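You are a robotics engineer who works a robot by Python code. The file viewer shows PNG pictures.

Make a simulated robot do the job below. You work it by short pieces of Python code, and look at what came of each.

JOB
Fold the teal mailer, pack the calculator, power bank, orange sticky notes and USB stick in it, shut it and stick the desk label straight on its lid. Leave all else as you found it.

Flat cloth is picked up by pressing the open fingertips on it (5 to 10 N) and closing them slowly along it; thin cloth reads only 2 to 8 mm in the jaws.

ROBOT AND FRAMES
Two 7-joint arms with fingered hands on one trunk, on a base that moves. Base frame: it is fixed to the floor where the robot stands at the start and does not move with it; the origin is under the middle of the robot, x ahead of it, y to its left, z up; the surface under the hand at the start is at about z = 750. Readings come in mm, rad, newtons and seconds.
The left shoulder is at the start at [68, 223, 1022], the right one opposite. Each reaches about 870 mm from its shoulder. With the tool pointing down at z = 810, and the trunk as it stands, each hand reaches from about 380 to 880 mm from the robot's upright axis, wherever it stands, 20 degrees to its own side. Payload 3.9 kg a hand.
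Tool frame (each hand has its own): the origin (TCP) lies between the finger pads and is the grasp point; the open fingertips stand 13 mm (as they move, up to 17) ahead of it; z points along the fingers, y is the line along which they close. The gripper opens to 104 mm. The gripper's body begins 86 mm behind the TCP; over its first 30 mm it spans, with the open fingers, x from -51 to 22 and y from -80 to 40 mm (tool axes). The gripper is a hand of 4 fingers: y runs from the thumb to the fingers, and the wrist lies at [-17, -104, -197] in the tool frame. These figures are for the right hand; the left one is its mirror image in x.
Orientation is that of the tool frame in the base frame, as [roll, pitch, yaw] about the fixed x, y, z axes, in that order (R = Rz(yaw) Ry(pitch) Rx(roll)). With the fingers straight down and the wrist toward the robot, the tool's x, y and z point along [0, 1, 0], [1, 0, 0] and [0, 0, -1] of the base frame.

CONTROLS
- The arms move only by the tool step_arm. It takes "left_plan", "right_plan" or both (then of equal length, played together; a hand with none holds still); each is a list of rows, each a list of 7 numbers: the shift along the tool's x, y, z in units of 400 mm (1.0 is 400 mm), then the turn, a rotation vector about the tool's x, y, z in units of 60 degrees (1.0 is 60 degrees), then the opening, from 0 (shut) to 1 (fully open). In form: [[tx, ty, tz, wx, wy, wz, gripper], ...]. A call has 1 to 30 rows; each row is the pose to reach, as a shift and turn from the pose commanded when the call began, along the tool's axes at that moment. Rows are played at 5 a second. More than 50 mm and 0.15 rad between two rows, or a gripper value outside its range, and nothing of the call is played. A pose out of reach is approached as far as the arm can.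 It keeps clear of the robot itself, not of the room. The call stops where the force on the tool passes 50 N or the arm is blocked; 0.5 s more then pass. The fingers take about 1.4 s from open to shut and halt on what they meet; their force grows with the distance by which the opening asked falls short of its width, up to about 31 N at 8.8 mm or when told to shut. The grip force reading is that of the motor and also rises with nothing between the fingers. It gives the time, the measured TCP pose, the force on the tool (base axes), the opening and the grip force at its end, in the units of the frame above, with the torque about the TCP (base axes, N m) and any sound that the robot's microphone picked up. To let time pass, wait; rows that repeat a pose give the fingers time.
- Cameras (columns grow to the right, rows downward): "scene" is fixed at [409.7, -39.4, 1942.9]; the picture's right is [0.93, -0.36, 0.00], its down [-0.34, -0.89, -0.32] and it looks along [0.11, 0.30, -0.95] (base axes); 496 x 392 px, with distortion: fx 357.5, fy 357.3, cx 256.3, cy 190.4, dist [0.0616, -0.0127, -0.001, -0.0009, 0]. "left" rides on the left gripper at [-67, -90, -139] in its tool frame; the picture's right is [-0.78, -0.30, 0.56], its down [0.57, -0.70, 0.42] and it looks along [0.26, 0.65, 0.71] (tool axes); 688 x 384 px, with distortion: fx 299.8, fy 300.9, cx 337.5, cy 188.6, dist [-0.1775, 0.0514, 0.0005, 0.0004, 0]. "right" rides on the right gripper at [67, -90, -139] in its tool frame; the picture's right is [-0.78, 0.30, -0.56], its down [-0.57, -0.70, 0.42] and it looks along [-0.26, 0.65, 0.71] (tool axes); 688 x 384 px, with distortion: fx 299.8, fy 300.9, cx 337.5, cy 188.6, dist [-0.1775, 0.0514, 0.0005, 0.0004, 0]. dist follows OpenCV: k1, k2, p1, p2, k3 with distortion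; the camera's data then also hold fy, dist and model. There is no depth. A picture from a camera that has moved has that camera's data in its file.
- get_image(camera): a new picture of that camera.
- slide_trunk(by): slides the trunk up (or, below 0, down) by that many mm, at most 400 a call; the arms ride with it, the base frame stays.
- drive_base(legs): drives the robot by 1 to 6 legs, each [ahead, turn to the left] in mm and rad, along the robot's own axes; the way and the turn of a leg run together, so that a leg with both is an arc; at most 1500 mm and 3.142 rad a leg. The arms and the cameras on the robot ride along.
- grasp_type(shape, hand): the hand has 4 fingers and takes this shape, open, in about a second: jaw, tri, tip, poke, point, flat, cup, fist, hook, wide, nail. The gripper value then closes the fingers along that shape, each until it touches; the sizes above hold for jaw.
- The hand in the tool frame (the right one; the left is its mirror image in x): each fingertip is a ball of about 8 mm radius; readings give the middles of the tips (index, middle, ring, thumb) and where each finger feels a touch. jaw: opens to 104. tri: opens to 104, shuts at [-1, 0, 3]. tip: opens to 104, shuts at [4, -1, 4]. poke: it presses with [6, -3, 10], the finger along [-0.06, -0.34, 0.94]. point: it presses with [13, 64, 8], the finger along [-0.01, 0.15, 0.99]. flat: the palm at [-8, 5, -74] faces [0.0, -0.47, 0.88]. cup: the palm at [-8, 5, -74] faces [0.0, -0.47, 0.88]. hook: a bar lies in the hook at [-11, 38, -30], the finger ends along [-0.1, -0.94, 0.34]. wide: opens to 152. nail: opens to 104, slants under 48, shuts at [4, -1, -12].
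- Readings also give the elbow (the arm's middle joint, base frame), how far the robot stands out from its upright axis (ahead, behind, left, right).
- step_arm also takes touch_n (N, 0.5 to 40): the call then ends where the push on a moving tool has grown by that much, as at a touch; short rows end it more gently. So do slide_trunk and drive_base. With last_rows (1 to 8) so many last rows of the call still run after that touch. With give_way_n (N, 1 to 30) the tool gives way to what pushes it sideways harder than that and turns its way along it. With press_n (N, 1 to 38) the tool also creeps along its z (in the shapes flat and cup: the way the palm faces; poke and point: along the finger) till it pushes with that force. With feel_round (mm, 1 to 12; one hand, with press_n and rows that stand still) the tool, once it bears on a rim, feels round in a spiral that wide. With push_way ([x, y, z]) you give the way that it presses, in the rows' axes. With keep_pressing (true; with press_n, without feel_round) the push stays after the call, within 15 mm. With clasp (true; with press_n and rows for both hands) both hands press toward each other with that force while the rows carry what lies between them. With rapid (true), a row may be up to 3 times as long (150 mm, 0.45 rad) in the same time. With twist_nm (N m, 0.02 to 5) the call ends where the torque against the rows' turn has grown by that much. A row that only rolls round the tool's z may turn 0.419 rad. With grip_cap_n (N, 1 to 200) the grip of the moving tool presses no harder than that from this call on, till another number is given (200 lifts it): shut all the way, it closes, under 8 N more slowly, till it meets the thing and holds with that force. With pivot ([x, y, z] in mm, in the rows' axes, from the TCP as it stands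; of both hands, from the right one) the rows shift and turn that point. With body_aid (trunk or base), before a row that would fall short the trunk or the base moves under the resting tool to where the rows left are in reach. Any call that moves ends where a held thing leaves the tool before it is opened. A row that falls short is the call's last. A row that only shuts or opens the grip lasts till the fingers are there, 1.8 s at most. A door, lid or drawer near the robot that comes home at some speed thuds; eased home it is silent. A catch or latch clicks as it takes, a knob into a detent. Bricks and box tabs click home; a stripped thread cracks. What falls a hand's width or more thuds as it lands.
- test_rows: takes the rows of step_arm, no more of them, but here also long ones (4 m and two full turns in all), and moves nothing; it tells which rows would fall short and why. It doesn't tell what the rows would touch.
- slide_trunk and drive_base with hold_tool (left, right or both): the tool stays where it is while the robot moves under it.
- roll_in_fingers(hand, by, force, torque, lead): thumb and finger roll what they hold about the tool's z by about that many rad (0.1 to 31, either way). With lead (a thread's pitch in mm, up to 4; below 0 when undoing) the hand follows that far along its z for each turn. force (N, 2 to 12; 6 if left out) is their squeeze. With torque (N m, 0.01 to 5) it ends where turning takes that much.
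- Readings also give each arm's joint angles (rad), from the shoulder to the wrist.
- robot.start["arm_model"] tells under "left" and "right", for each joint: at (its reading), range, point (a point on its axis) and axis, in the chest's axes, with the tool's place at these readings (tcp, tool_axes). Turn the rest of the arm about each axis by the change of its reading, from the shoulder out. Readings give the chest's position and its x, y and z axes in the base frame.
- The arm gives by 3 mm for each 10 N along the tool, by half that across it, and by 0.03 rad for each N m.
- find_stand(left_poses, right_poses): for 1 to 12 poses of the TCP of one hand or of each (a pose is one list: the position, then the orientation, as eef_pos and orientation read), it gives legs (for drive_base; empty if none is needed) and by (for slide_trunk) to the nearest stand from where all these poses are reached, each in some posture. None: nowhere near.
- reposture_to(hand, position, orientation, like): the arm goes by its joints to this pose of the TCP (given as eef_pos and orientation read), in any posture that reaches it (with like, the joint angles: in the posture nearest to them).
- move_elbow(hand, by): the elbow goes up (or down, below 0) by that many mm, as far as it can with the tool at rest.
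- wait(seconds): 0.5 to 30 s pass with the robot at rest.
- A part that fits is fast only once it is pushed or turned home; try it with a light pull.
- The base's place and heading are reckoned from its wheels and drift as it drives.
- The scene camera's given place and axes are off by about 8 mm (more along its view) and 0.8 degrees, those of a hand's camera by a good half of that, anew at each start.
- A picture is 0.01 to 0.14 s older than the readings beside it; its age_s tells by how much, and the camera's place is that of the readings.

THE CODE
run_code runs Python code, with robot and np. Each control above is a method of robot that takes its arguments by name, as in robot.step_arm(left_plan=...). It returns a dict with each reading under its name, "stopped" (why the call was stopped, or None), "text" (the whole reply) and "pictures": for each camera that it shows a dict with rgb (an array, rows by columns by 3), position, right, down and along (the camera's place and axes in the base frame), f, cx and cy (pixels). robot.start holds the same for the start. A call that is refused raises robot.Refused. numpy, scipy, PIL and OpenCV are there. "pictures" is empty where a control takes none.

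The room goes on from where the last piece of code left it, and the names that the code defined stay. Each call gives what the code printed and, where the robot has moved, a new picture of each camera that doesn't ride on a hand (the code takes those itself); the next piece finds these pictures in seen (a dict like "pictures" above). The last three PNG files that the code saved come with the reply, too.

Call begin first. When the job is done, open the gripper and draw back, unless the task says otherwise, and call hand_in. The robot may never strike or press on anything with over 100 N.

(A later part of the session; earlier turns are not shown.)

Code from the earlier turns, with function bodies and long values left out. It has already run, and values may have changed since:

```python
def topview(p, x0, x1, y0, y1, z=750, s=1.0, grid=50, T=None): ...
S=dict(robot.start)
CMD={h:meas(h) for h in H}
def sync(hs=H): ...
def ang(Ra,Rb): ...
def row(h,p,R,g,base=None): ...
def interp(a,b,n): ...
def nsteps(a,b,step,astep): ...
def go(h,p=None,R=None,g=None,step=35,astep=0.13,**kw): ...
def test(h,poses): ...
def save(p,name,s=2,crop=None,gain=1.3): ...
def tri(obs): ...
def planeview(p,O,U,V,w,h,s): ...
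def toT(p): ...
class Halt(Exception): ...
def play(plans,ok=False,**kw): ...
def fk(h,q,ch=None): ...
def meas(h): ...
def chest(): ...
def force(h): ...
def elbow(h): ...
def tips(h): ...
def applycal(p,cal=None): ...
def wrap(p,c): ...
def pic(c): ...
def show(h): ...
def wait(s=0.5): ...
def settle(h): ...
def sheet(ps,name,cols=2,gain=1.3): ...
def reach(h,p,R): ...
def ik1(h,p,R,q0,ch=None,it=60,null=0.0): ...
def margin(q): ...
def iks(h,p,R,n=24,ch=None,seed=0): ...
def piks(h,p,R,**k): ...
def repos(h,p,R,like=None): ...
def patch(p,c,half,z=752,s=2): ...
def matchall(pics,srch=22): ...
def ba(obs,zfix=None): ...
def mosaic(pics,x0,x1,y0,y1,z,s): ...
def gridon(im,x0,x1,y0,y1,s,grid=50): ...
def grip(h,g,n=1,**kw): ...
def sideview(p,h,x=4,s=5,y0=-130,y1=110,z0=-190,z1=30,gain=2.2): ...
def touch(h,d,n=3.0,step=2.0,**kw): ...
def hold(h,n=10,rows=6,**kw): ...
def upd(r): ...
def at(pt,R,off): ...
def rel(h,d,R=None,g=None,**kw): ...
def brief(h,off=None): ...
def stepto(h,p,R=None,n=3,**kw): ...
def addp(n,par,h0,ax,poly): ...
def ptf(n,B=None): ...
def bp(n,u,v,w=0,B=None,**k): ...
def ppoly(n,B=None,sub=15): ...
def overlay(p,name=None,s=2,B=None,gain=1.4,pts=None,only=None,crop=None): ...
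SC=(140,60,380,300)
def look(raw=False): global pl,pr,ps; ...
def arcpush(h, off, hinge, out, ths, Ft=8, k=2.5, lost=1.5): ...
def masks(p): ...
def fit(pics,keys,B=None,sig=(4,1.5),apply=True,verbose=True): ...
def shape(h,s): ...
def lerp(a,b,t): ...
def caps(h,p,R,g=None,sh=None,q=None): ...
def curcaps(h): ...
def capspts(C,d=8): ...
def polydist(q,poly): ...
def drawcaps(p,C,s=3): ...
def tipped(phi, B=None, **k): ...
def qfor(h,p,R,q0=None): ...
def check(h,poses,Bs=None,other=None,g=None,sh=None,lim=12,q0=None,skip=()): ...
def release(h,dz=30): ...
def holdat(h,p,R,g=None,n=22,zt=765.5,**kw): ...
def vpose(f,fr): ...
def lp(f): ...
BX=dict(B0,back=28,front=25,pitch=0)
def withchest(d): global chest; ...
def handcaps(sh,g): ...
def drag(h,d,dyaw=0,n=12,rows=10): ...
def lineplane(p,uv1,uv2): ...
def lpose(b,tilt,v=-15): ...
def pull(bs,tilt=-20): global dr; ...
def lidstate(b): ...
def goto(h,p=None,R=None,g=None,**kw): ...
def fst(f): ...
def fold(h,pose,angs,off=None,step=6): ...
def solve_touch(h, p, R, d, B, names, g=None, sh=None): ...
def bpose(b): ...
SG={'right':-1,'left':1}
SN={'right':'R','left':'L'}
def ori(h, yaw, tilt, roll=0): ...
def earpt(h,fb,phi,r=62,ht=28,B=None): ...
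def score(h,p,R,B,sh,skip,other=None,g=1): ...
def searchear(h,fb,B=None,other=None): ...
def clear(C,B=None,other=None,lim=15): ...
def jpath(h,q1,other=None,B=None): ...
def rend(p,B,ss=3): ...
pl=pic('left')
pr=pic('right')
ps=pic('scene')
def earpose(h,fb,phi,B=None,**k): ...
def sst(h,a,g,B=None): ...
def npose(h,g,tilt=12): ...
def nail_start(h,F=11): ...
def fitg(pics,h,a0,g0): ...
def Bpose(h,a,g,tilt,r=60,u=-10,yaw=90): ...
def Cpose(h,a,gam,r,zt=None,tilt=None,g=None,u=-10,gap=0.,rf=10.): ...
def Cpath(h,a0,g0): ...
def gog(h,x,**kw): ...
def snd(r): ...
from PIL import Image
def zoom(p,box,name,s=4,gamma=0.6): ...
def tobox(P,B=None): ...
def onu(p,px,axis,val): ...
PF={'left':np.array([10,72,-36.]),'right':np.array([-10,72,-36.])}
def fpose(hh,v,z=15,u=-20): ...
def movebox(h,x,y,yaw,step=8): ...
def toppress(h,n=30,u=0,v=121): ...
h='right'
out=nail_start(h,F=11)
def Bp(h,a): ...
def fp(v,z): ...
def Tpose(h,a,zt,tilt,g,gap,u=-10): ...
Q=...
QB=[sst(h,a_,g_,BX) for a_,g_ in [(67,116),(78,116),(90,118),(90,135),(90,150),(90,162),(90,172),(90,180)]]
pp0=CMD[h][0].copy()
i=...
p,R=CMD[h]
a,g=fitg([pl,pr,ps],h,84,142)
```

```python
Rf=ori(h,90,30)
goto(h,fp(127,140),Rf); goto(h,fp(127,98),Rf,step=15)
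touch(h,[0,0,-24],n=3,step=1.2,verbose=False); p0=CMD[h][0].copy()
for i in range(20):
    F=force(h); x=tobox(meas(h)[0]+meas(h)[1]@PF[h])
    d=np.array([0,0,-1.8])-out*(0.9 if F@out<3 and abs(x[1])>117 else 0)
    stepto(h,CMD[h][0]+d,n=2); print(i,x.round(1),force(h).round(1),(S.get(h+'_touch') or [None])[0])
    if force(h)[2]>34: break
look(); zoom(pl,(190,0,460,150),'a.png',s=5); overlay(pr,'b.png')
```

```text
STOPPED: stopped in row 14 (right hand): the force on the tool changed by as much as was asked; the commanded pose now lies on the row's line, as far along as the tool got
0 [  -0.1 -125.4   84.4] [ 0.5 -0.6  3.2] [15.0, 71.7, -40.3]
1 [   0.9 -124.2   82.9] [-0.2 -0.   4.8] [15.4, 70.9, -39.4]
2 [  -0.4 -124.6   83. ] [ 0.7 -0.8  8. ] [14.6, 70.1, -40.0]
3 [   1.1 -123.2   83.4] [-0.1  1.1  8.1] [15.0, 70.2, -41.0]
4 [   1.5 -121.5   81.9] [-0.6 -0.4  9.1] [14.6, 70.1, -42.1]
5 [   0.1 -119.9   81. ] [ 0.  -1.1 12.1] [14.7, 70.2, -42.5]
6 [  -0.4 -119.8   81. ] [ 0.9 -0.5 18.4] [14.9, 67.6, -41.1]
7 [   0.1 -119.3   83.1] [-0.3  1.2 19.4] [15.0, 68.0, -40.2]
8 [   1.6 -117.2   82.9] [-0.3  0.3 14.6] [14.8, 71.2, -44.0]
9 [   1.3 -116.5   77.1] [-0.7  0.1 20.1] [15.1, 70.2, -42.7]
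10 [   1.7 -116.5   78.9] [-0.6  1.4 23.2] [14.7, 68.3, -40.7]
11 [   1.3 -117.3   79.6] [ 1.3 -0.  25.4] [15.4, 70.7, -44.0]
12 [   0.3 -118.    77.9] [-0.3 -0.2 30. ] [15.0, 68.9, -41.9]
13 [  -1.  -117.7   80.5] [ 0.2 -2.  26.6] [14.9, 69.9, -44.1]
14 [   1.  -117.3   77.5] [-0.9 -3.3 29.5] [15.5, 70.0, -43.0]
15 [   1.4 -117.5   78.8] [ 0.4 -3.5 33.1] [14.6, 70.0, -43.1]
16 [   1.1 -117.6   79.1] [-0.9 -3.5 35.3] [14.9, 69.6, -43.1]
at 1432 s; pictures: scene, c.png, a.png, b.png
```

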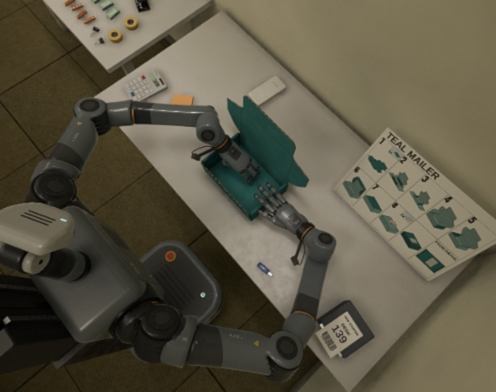

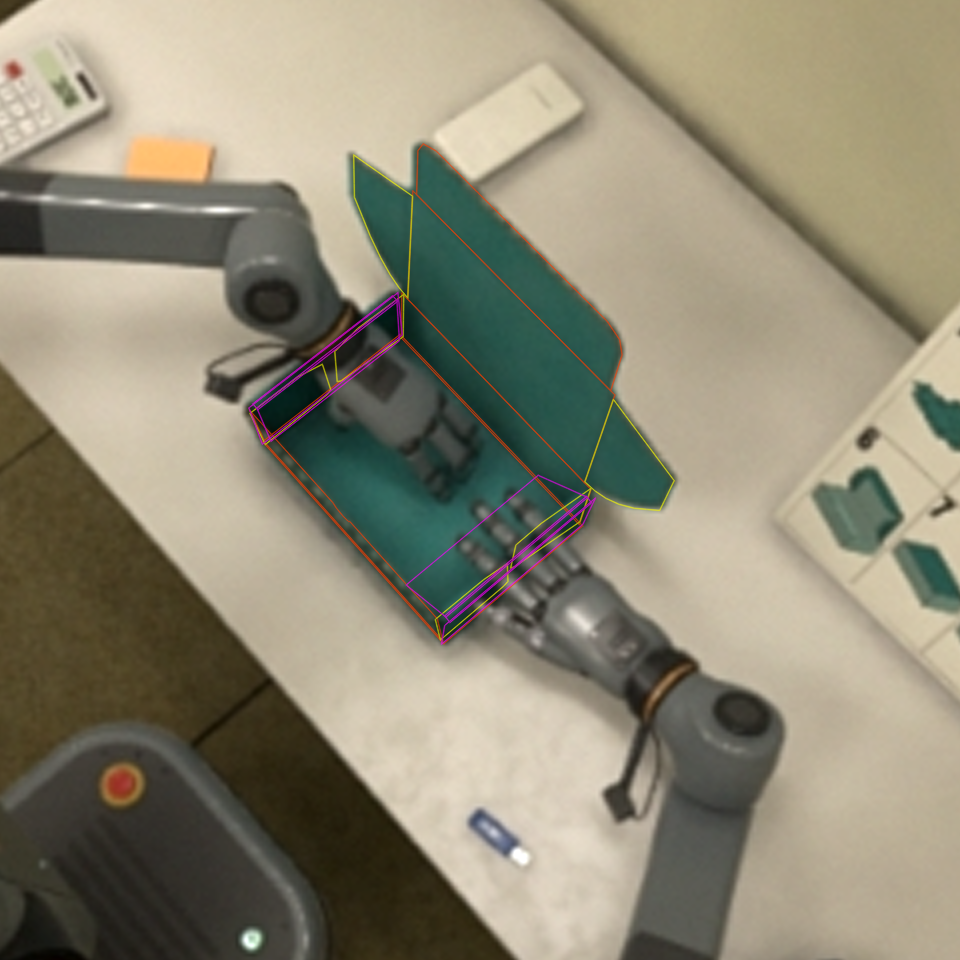

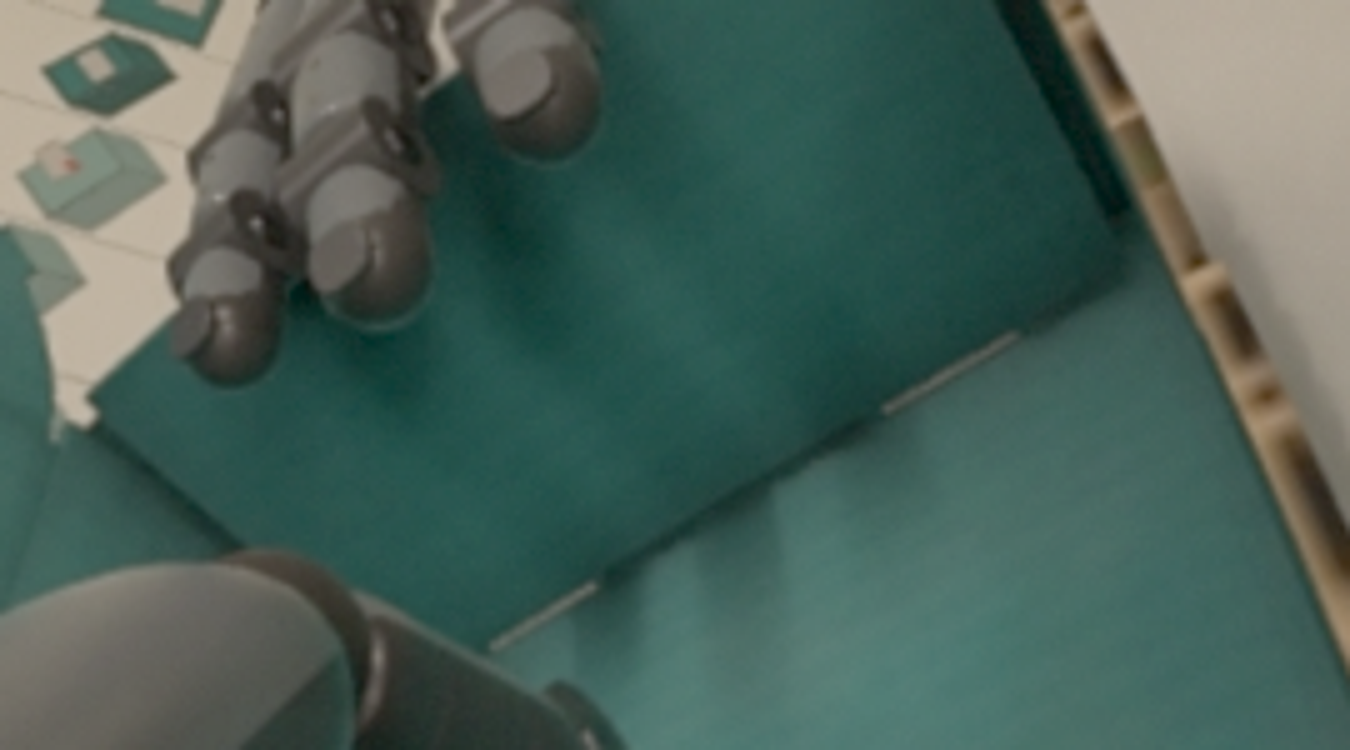

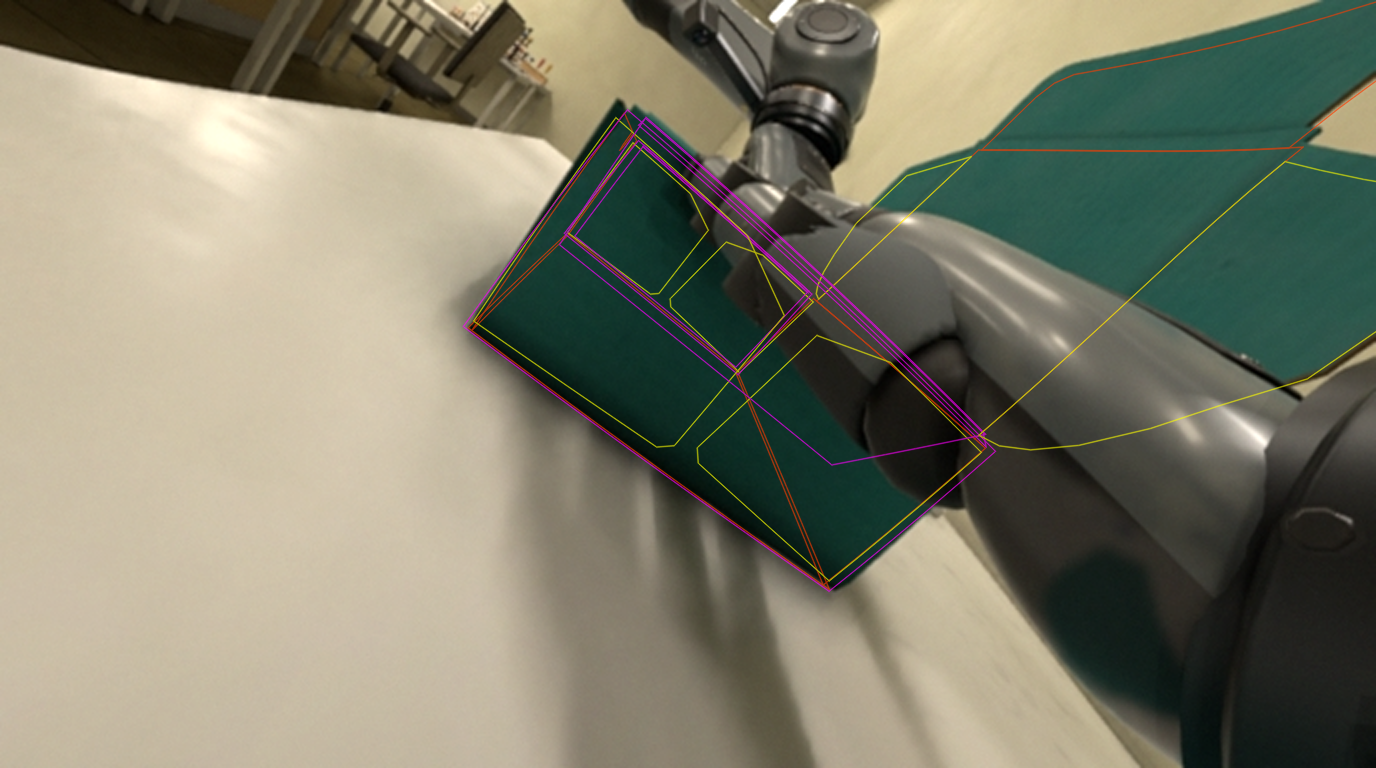

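```python
go(h,np.r_[CMD[h][0][:2],p0[2]+3],step=4,verbose=False); go(h,p0+[0,0,25],step=6,verbose=False); print(force(h))
rel(h,[0,0,50],step=15,verbose=False)
goto(h,bp('base',-10,-125,150),ori(h,90,10)); shape(h,'jaw'); sync([h])
R=ori(h,90,2); pp=at(bp('base',-10,-114,23),R,np.array([0,0,3.]))
goto(h,pp+[0,0,90],R,0.66); goto(h,pp,R,step=12); brief(h)
for g,dv in ((0.45,2),(0.3,5),(0.2,7),(0.12,8.5)):
    go(h,pp+out*dv,R,g,verbose=False,grip_cap_n=14); wait(0.5); brief(h); print('   w',S[h+'_grip_width'],S[h+'_gripper_force'])
for cap in (14,22,31):
    r=grip(h,0.0,3,grip_cap_n=cap,verbose=False); wait(0.5); print(cap,end=' '); brief(h); print('   w',S[h+'_grip_width'],S[h+'_gripper_force'])
for i in range(5):
    if force(h)@out<-1.5: break
    r=stepto(h,CMD[h][0]+out*1.5,n=3); print(i,force(h).round(1),'w',S[h+'_grip_width'])
pq=pic('left')
r=grip(h,0.3,3,verbose=False,grip_cap_n=200); wait(1); brief(h)
look(); zoom(pl,(190,0,460,150),'a.png',s=5); zoom(pq,(190,0,460,150),'b.png',s=5)
```

```text
[ 0.819 -0.093 -0.2  ]
resync right [-1.7 -3.6  0.9]
   [629.   65.5 777.9] F [0.  0.1 0.2] tips [10.6, 41.6, 3.6] [-0.1, -41.8, 2.6] touch None
   [631.4  63.3 777.8] F [-0.3 -0.3  0. ] tips [8.9, 27.9, 3.9] [0.1, -28.0, 3.1] touch None
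   w 43.7 0.1
   [630.8  60.7 778.5] F [-0.5 -0.5 -0.4] tips [9.3, 22.5, 3.9] [-0.3, -22.2, 2.9] touch None
   w 30.2 0.1
   [629.5  56.5 777.6] F [ 0.  -3.6 -0.9] tips [7.9, 13.2, 2.1] [1.7, -14.6, 1.9] touch [None, None, None, [-0.1, -7.3, 2.1]]
   w 18.4 3.8
   [630.7  55.5 776.7] F [-0.5 -4.5  0.4] tips [7.5, 9.9, 3.3] [-0.1, -12.8, 1.5] touch [[8.1, 3.0, 1.8], None, [-30.3, 3.3, -0.3], [-0.3, -6.2, 2.2]]
   w 12.3 4.4
14    [630.6  55.7 776.8] F [ 0.1 -4.9  0.7] tips [8.3, 8.7, 1.5] [0.1, -11.7, 2.4] touch [[7.9, 2.2, 2.6], [-10.6, 3.2, 1.3], [-29.9, 2.6, -0.2], [0.7, -5.2, 1.7]]
   w 10.6 13.4
22    [630.6  55.7 776.9] F [-0.  -6.4  1.7] tips [7.6, 8.2, 4.1] [0.1, -11.7, 2.4] touch [[7.8, 2.6, 2.6], [-10.5, 3.3, 3.0], [-30.6, 2.6, -0.4], [0.0, -5.9, 2.2]]
   w 8.0 21.9
31    [630.5  55.6 776.8] F [-0.  -5.2  1.1] tips [6.4, 7.7, 1.8] [0.1, -11.3, 2.1] touch [[8.3, 2.8, 1.7], [-10.6, 3.4, 1.9], [-29.8, 2.7, -0.2], [0.3, -6.1, 1.7]]
   w 7.3 30.9
0 [ 0.6 -2.9  0.7] w 7.3
1 [0.8 1.2 0.2] w 7.4
2 [-0.4  2.2  0.3] w 7.6
   [629.6  52.5 778.1] F [-0.2  0.3  0.2] tips [9.0, 22.8, 3.6] [-0.2, -23.7, 3.4] touch None
at 1467 s; pictures: scene, c.png, a.png, b.png
```

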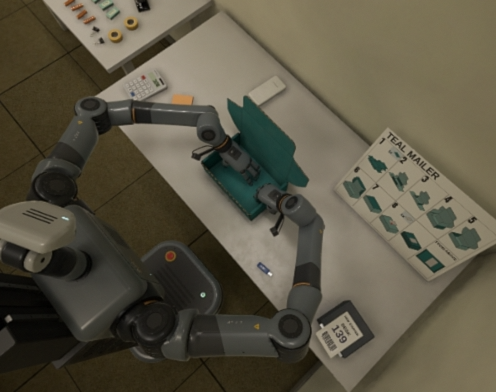

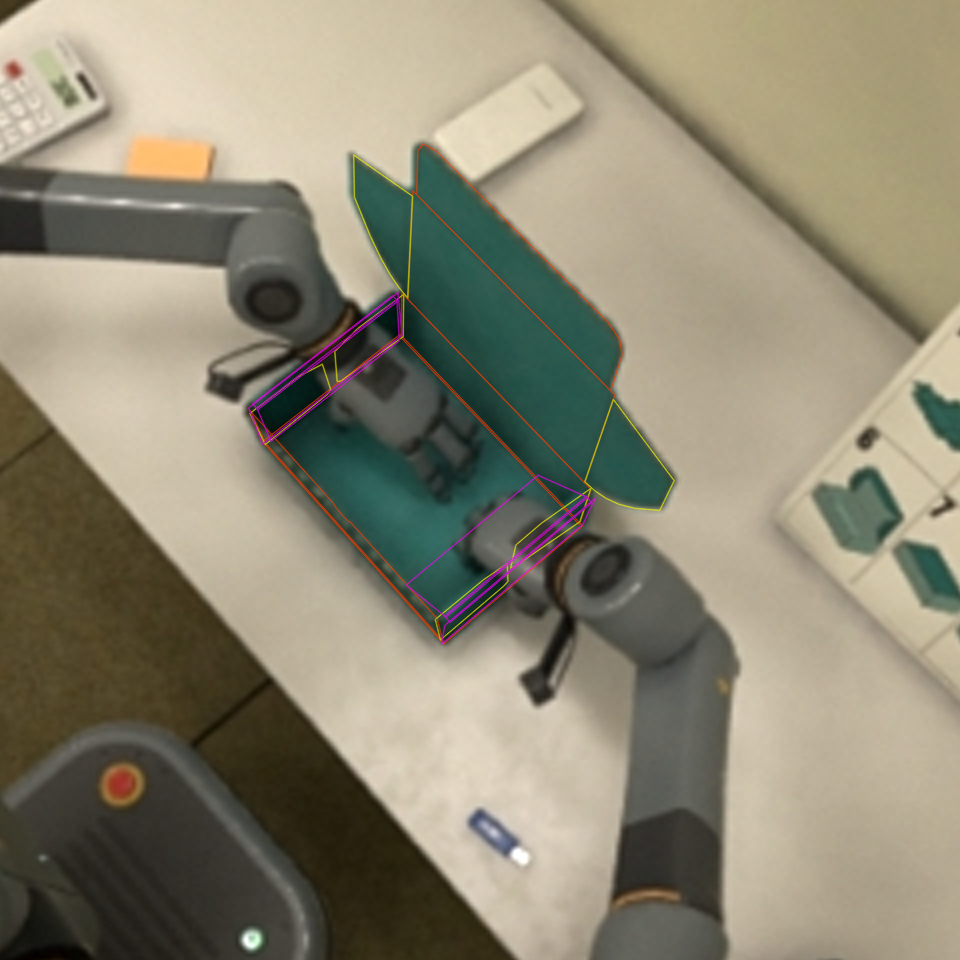

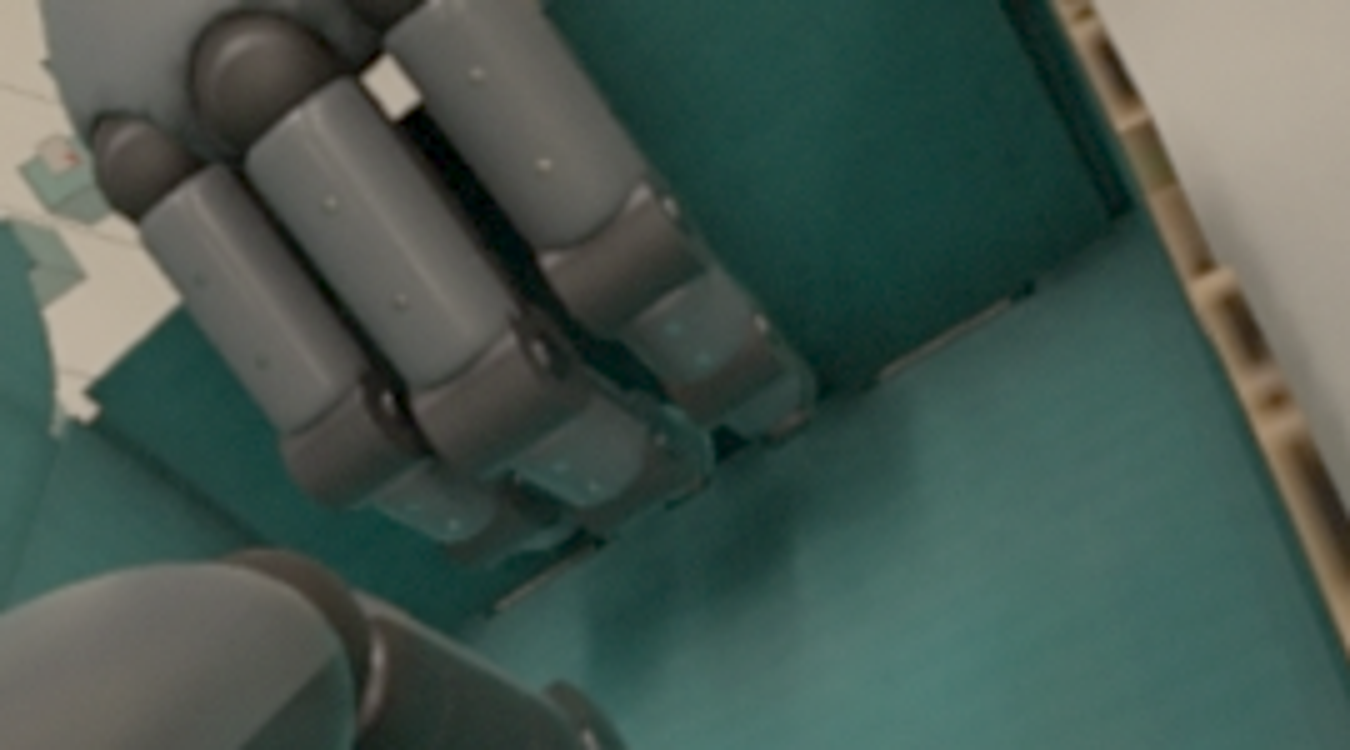

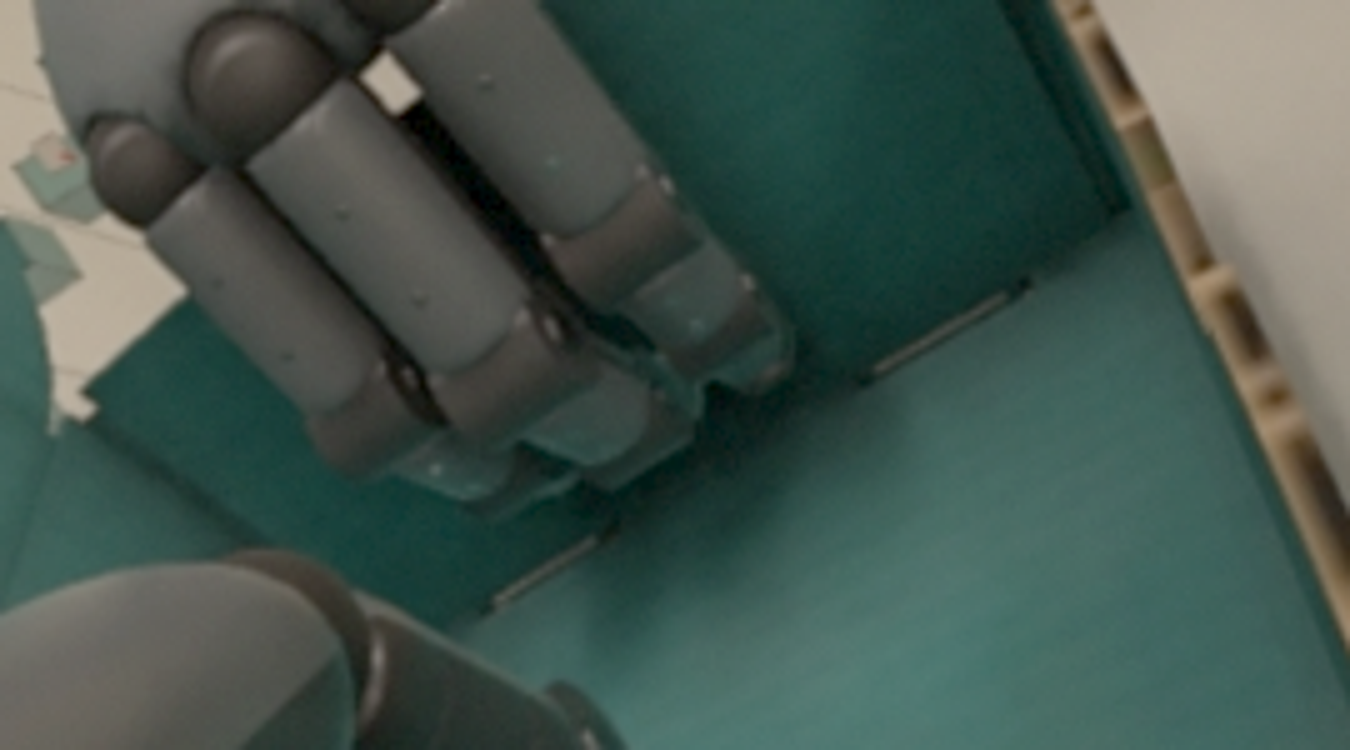

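```python
grip(h,0.6,1,verbose=False); rel(h,[0,0,100],step=15,verbose=False)
goto(h,bp('base',-10,-190,190),ori(h,90,20))
BX.update(sideR=90,stripR=90,innerR=90)
shape(h,'flat'); sync([h])
pq=toppress(h,n=26,v=122)
look(); zoom(pl,(190,0,460,150),'a.png',s=5); overlay(pr,'b.png')
```

```text
STOPPED: stopped in row 16 (right hand): the force on the tool changed by as much as was asked; the commanded pose now lies on the row's line, as far along as the tool got
   [639.1  55.7 837.1] F [ 0.6 -0.1  4.4] tips [15.4, 94.9, -24.1] [41.2, 56.1, -45.9] touch [None, None, [-37.0, 72.1, -36.1], None]
0 [  -1.2 -124.3   80. ] [ 0.6 -0.2  3. ]
1 [  -0.5 -122.7   79.1] [-0.7  0.1  6.3]
2 [   0.2 -123.6   81. ] [-0.1  0.6  8.1]
>> heard: click, click
3 [  -0.9 -122.6   79.1] [ 0.3  2.9 11. ]
4 [  -0.9 -122.8   78.9] [ 0.8  3.8 15. ]
5 [  -0.8 -122.7   79.3] [ 0.1  2.3 17.7]
6 [  -0.3 -122.7   81. ] [ 0.4  3.1 23.2]
7 [  -0.6 -123.9   78.1] [ 0.6  2.  20.6]
8 [  -0.7 -123.8   78.4] [ 0.3  2.2 23.4]
9 [  -1.1 -122.6   76.8] [ 0.4  1.8 27.2]
right t 1496.1 pos [628.7  12.8 795.2] err [-0.5 -1.2 -3. ] aerr 0.007 F [0.  0.3 0. ] w 0.2 gf 0.1 elb [ 348. -305. 1032.]
at 1497 s; pictures: scene, c.png, a.png, b.png
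```

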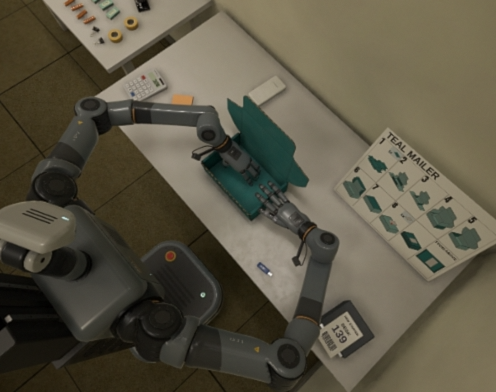

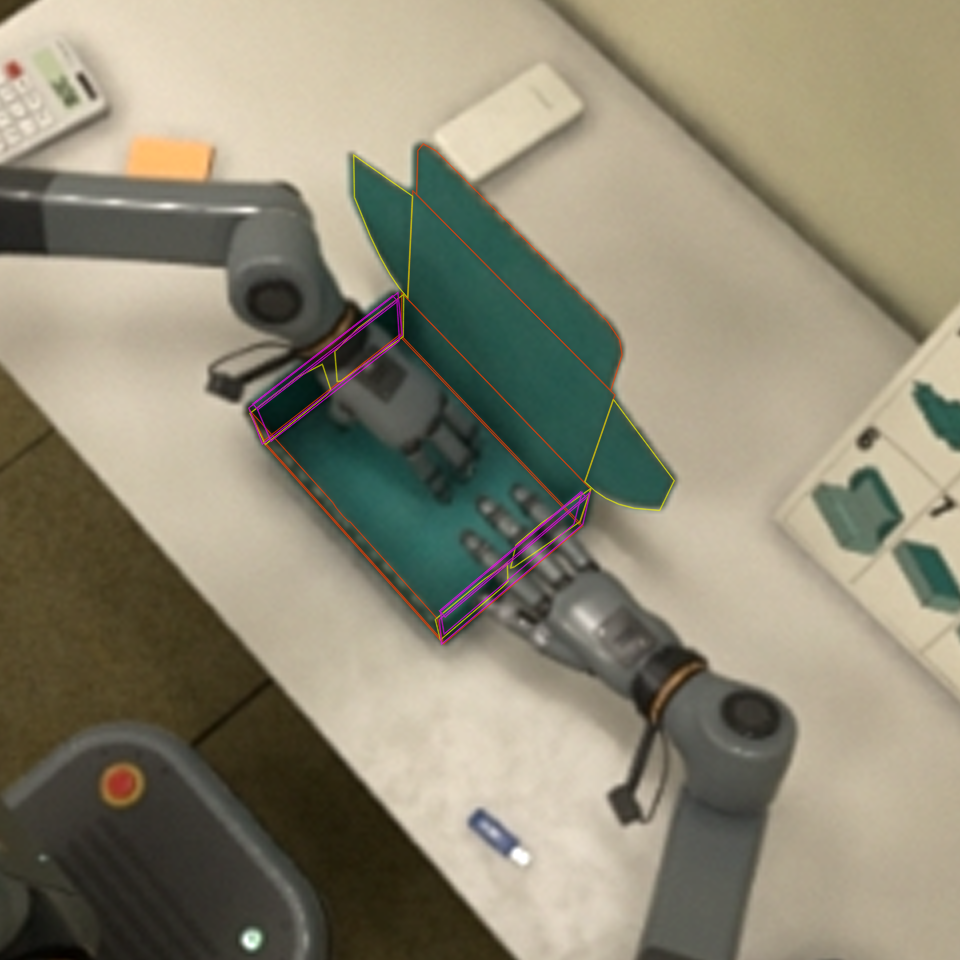

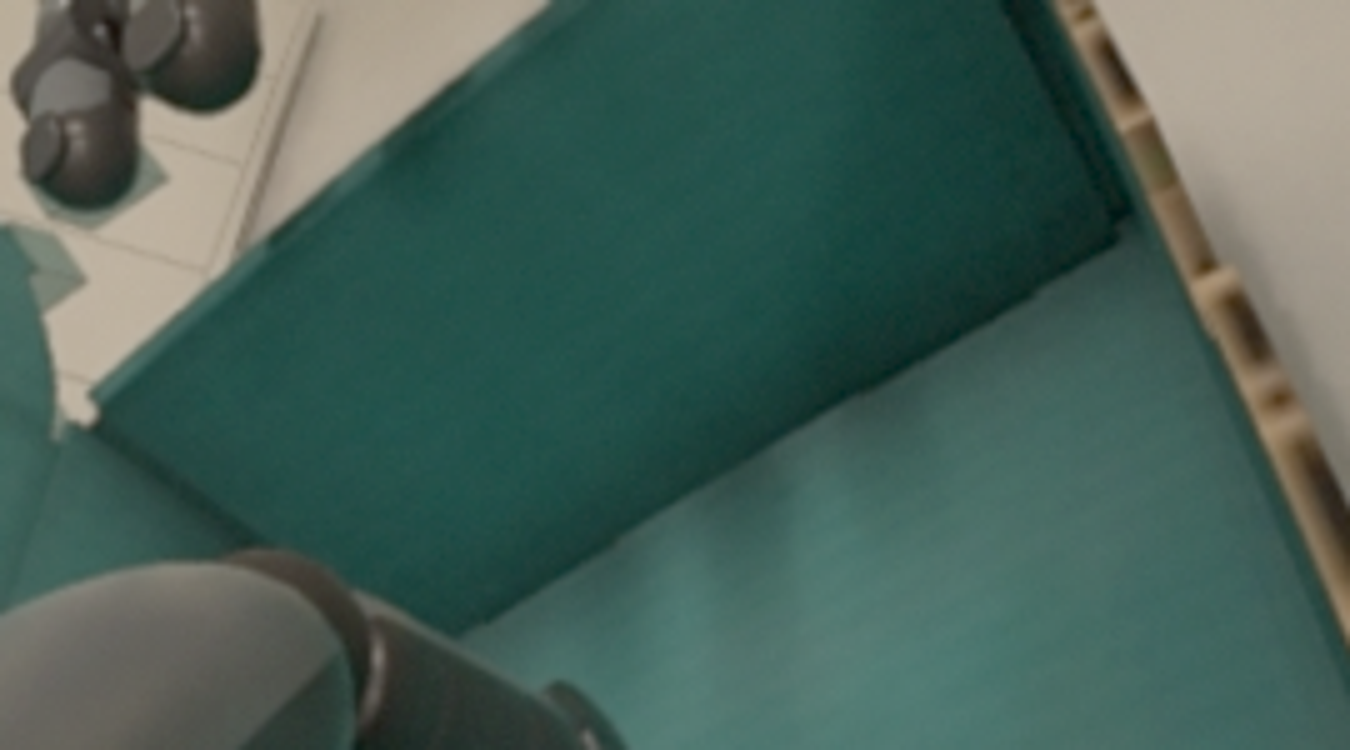

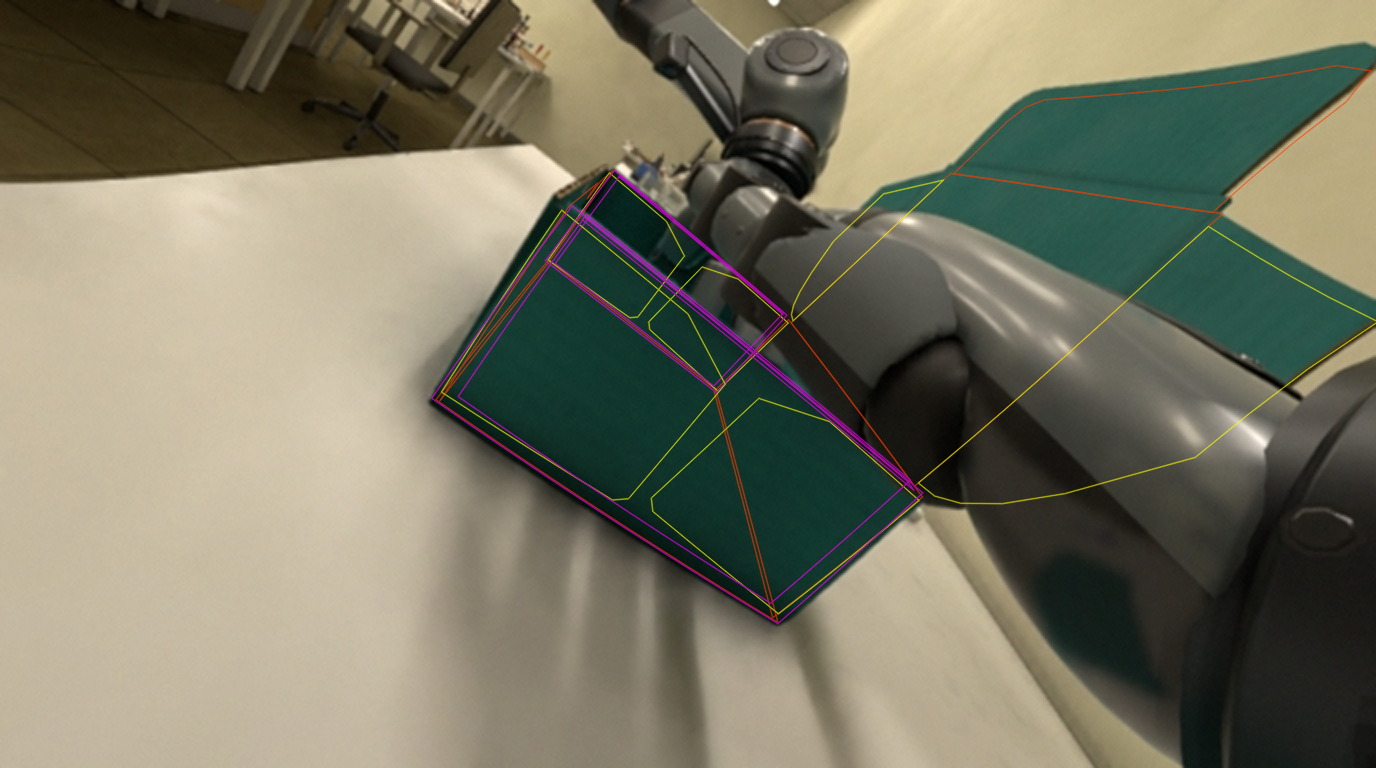

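```python
goto('right',CMD['right'][0]+[0,-10,90],step=20)
goto('right',[600,-60,930],ori('right',70,10)); shape('right','jaw'); sync(['right'])
release('left',40); goto('left',CMD['left'][0]+[-5,0,110],step=20)
goto('left',[630,420,930],ori('left',70,5))
print(S['left_joint angles'],elbow('left'))
for yaw,p in [(70,[630,560,920]),(50,[650,600,920]),(30,[660,620,920]),(0,[660,620,920])]:
    print(yaw,test('left',[(np.array(p,float),ori('left',yaw,0))]).split('\n')[0])
look()
```

```text
resync right [ 1.   0.9 -4.7]
resync right [-3.  -0.8  2.8]
[0.782, 1.487, -0.717, 1.59, -0.916, 1.192, 2.065] [ 281.902  649.187 1069.5  ]
70 every row is in reach
50 every row is in reach
30 every row is in reach
0 every row is in reach
at 1514 s; pictures: scene, a.png, b.png, c.png
```

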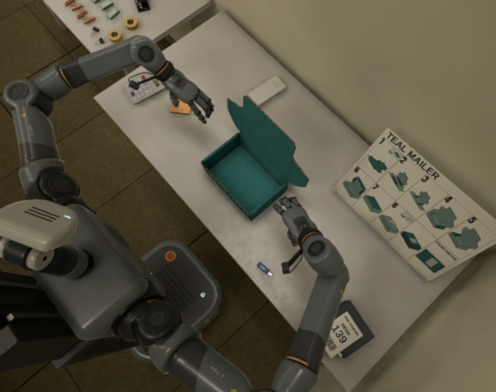

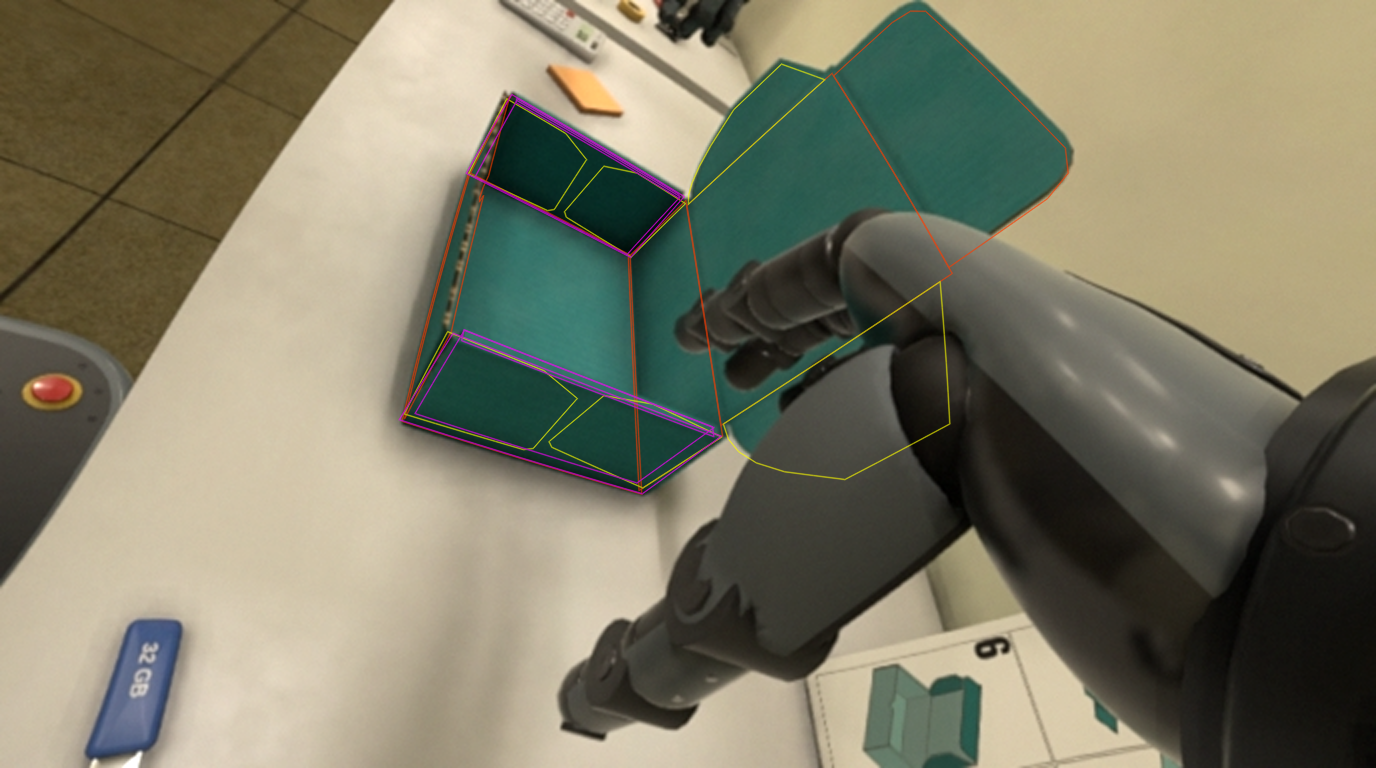

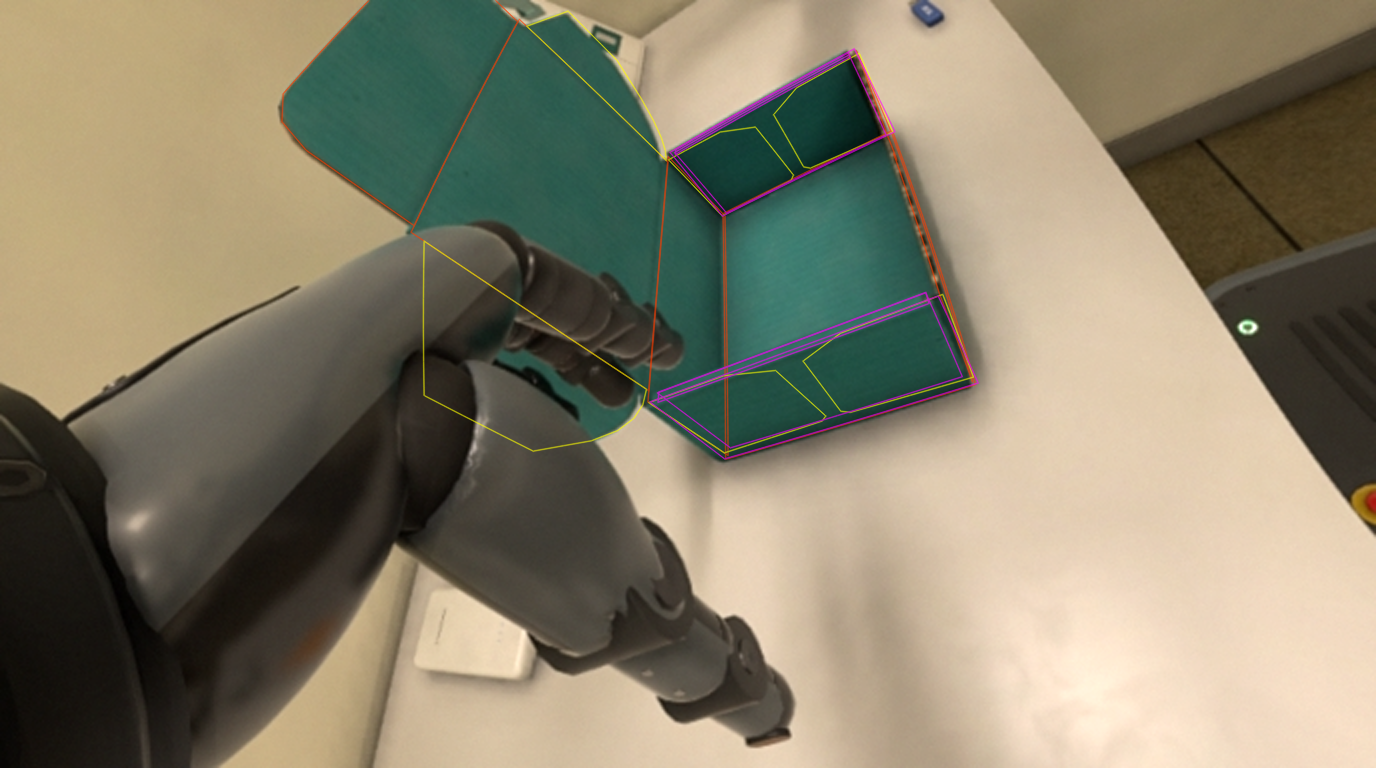

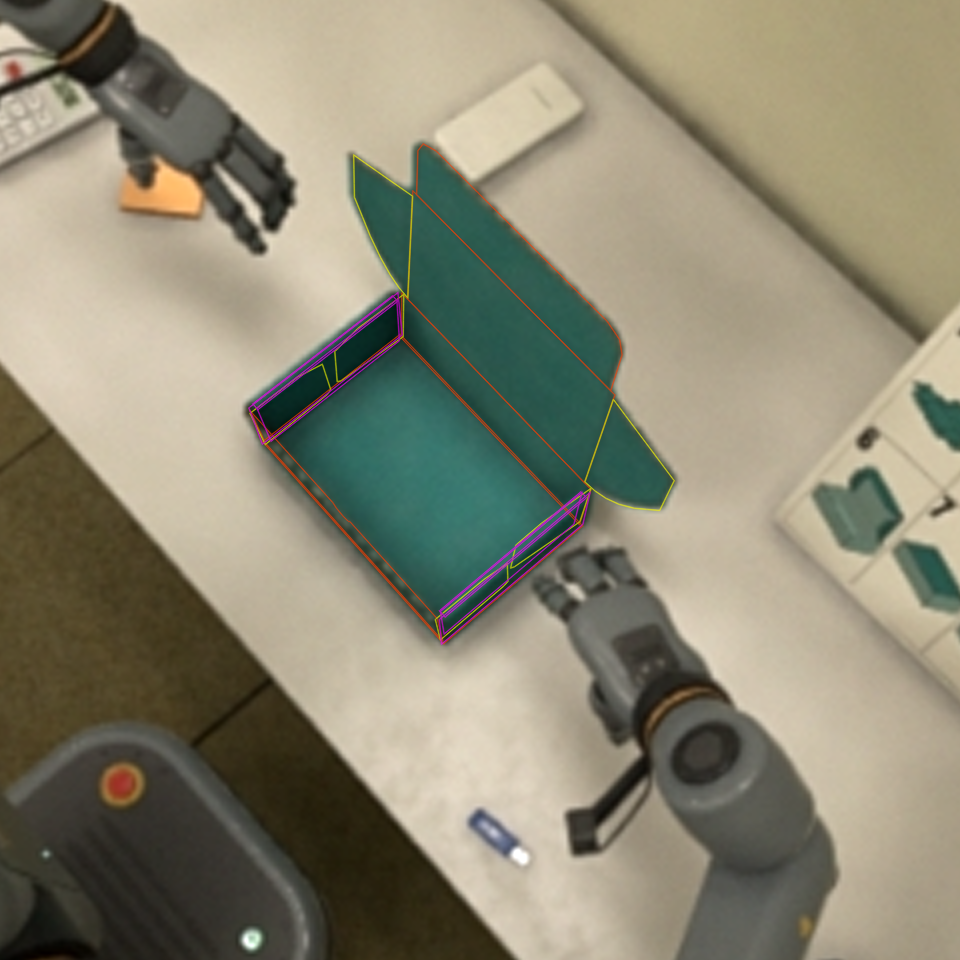

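```python
h='left'
V=[]
for yaw,tilt,p in [(30,-5,[660,620,930]),(10,-10,[740,520,930])]:
    R=ori(h,yaw,tilt); check(h,[(np.array(p,float),R)],BX,None,lim=25)
    goto(h,p,R); V.append(pic('left')); print(S['left_joint angles'],elbow(h))
ps=pic('scene')
def big(p,name,s=2): Image.fromarray(p['rgb']).resize((p['rgb'].shape[1]*s,p['rgb'].shape[0]*s),Image.BICUBIC).save(name)
big(V[0],'a.png'); big(V[1],'b.png')
```

```text
0 [660. 620. 930.] ik 0 m 0.61 []
[0.784, 1.651, -0.784, 1.288, -1.059, 1.147, 2.391] [ 250.89  657.9  1103.3 ]
0 [740. 520. 930.] ik 23 m 0.00 []
[0.819, 0.929, -0.063, 1.23, -2.176, 1.628, 2.972] [369.254 585.567 982.6  ]
at 1523 s; pictures: scene, a.png, b.png
```

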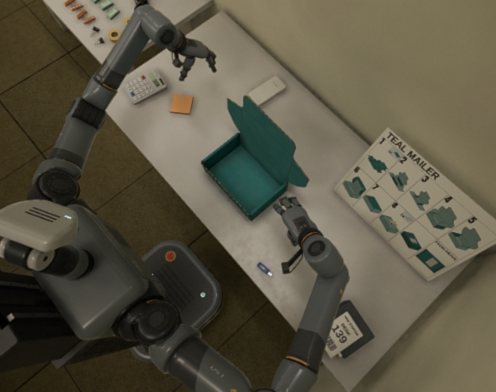

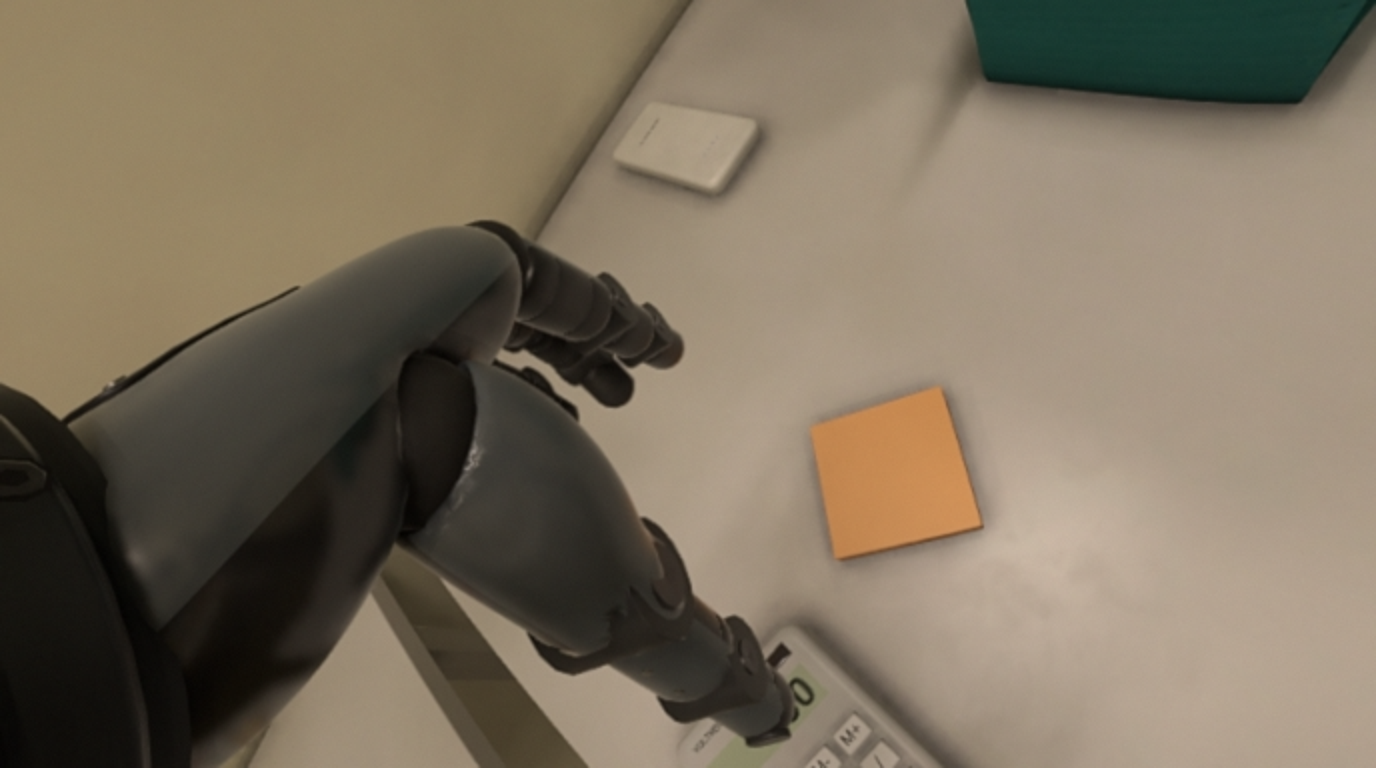

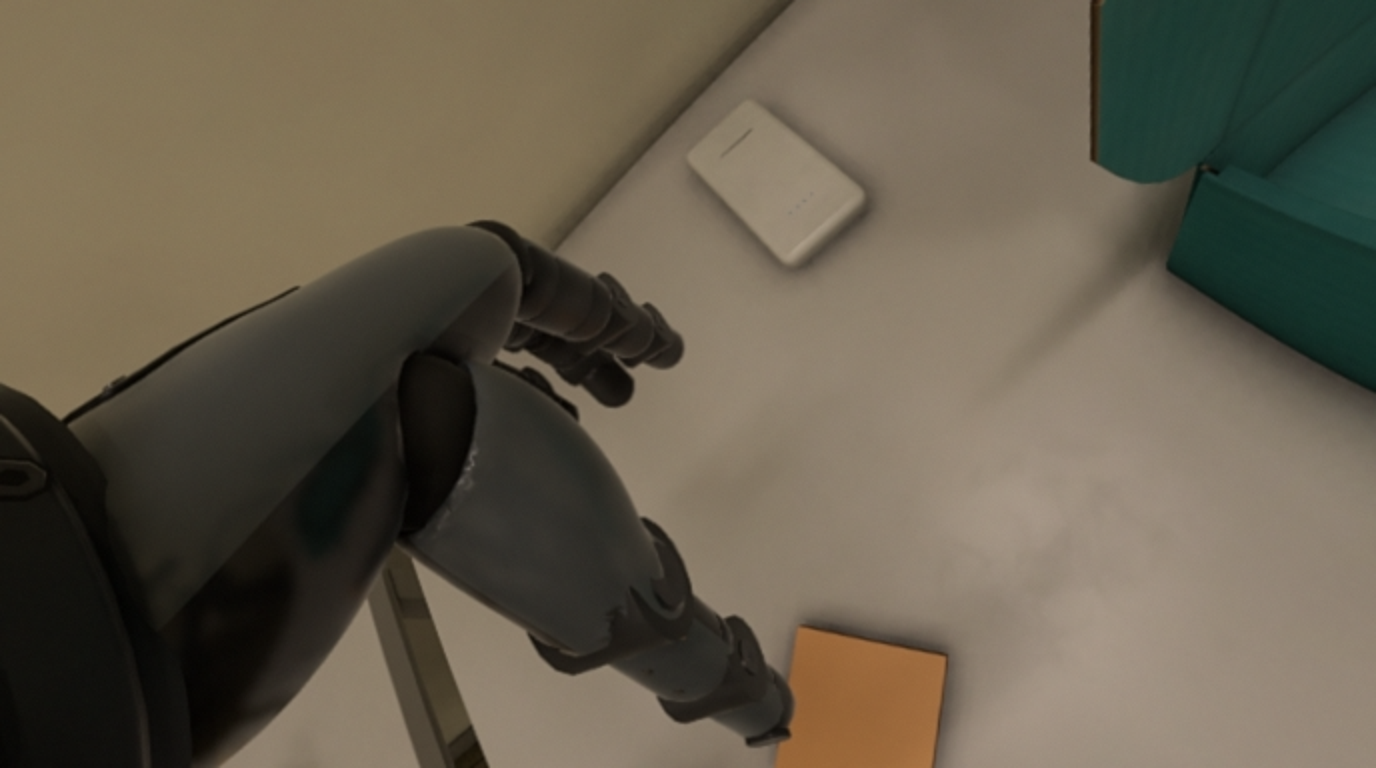

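```python
R=ori(h,35,0); p=np.array([620,740,930.]); check(h,[(p,R)],BX,None,lim=25)
goto(h,[660,620,930],ori(h,30,-5)); goto(h,p,R); V.append(pic('left')); print(S['left_joint angles'],elbow(h))
def tv(p,x0,x1,y0,y1,z,s): return topview(p,x0,x1,y0,y1,z,s,grid=25)
def side(ims,name):
    W=sum(i.width for i in ims); Hh=max(i.height for i in ims); o=Image.new('RGB',(W,Hh)); x=0
    for i in ims: o.paste(i,(x,0)); x+=i.width
    o.save(name)
big(V[2],'a.png')
side([tv(V[2],500,740,640,840,765,3),tv(ps,500,740,640,840,765,3)],'b.png')
side([tv(V[0],590,740,500,650,760,3),tv(V[1],850,1050,330,480,765,3),tv(ps,850,1050,330,480,765,3)],'c.png')
```

```text
0 [620. 740. 930.] ik 0 m 0.42 []
resync left [-0.6 -1.4 -3.7]
[0.501, 1.185, 0.326, 0.871, -1.763, 1.691, 2.0] [283.501 642.611 999.   ]
at 1530 s; pictures: scene, a.png, b.png, c.png
```

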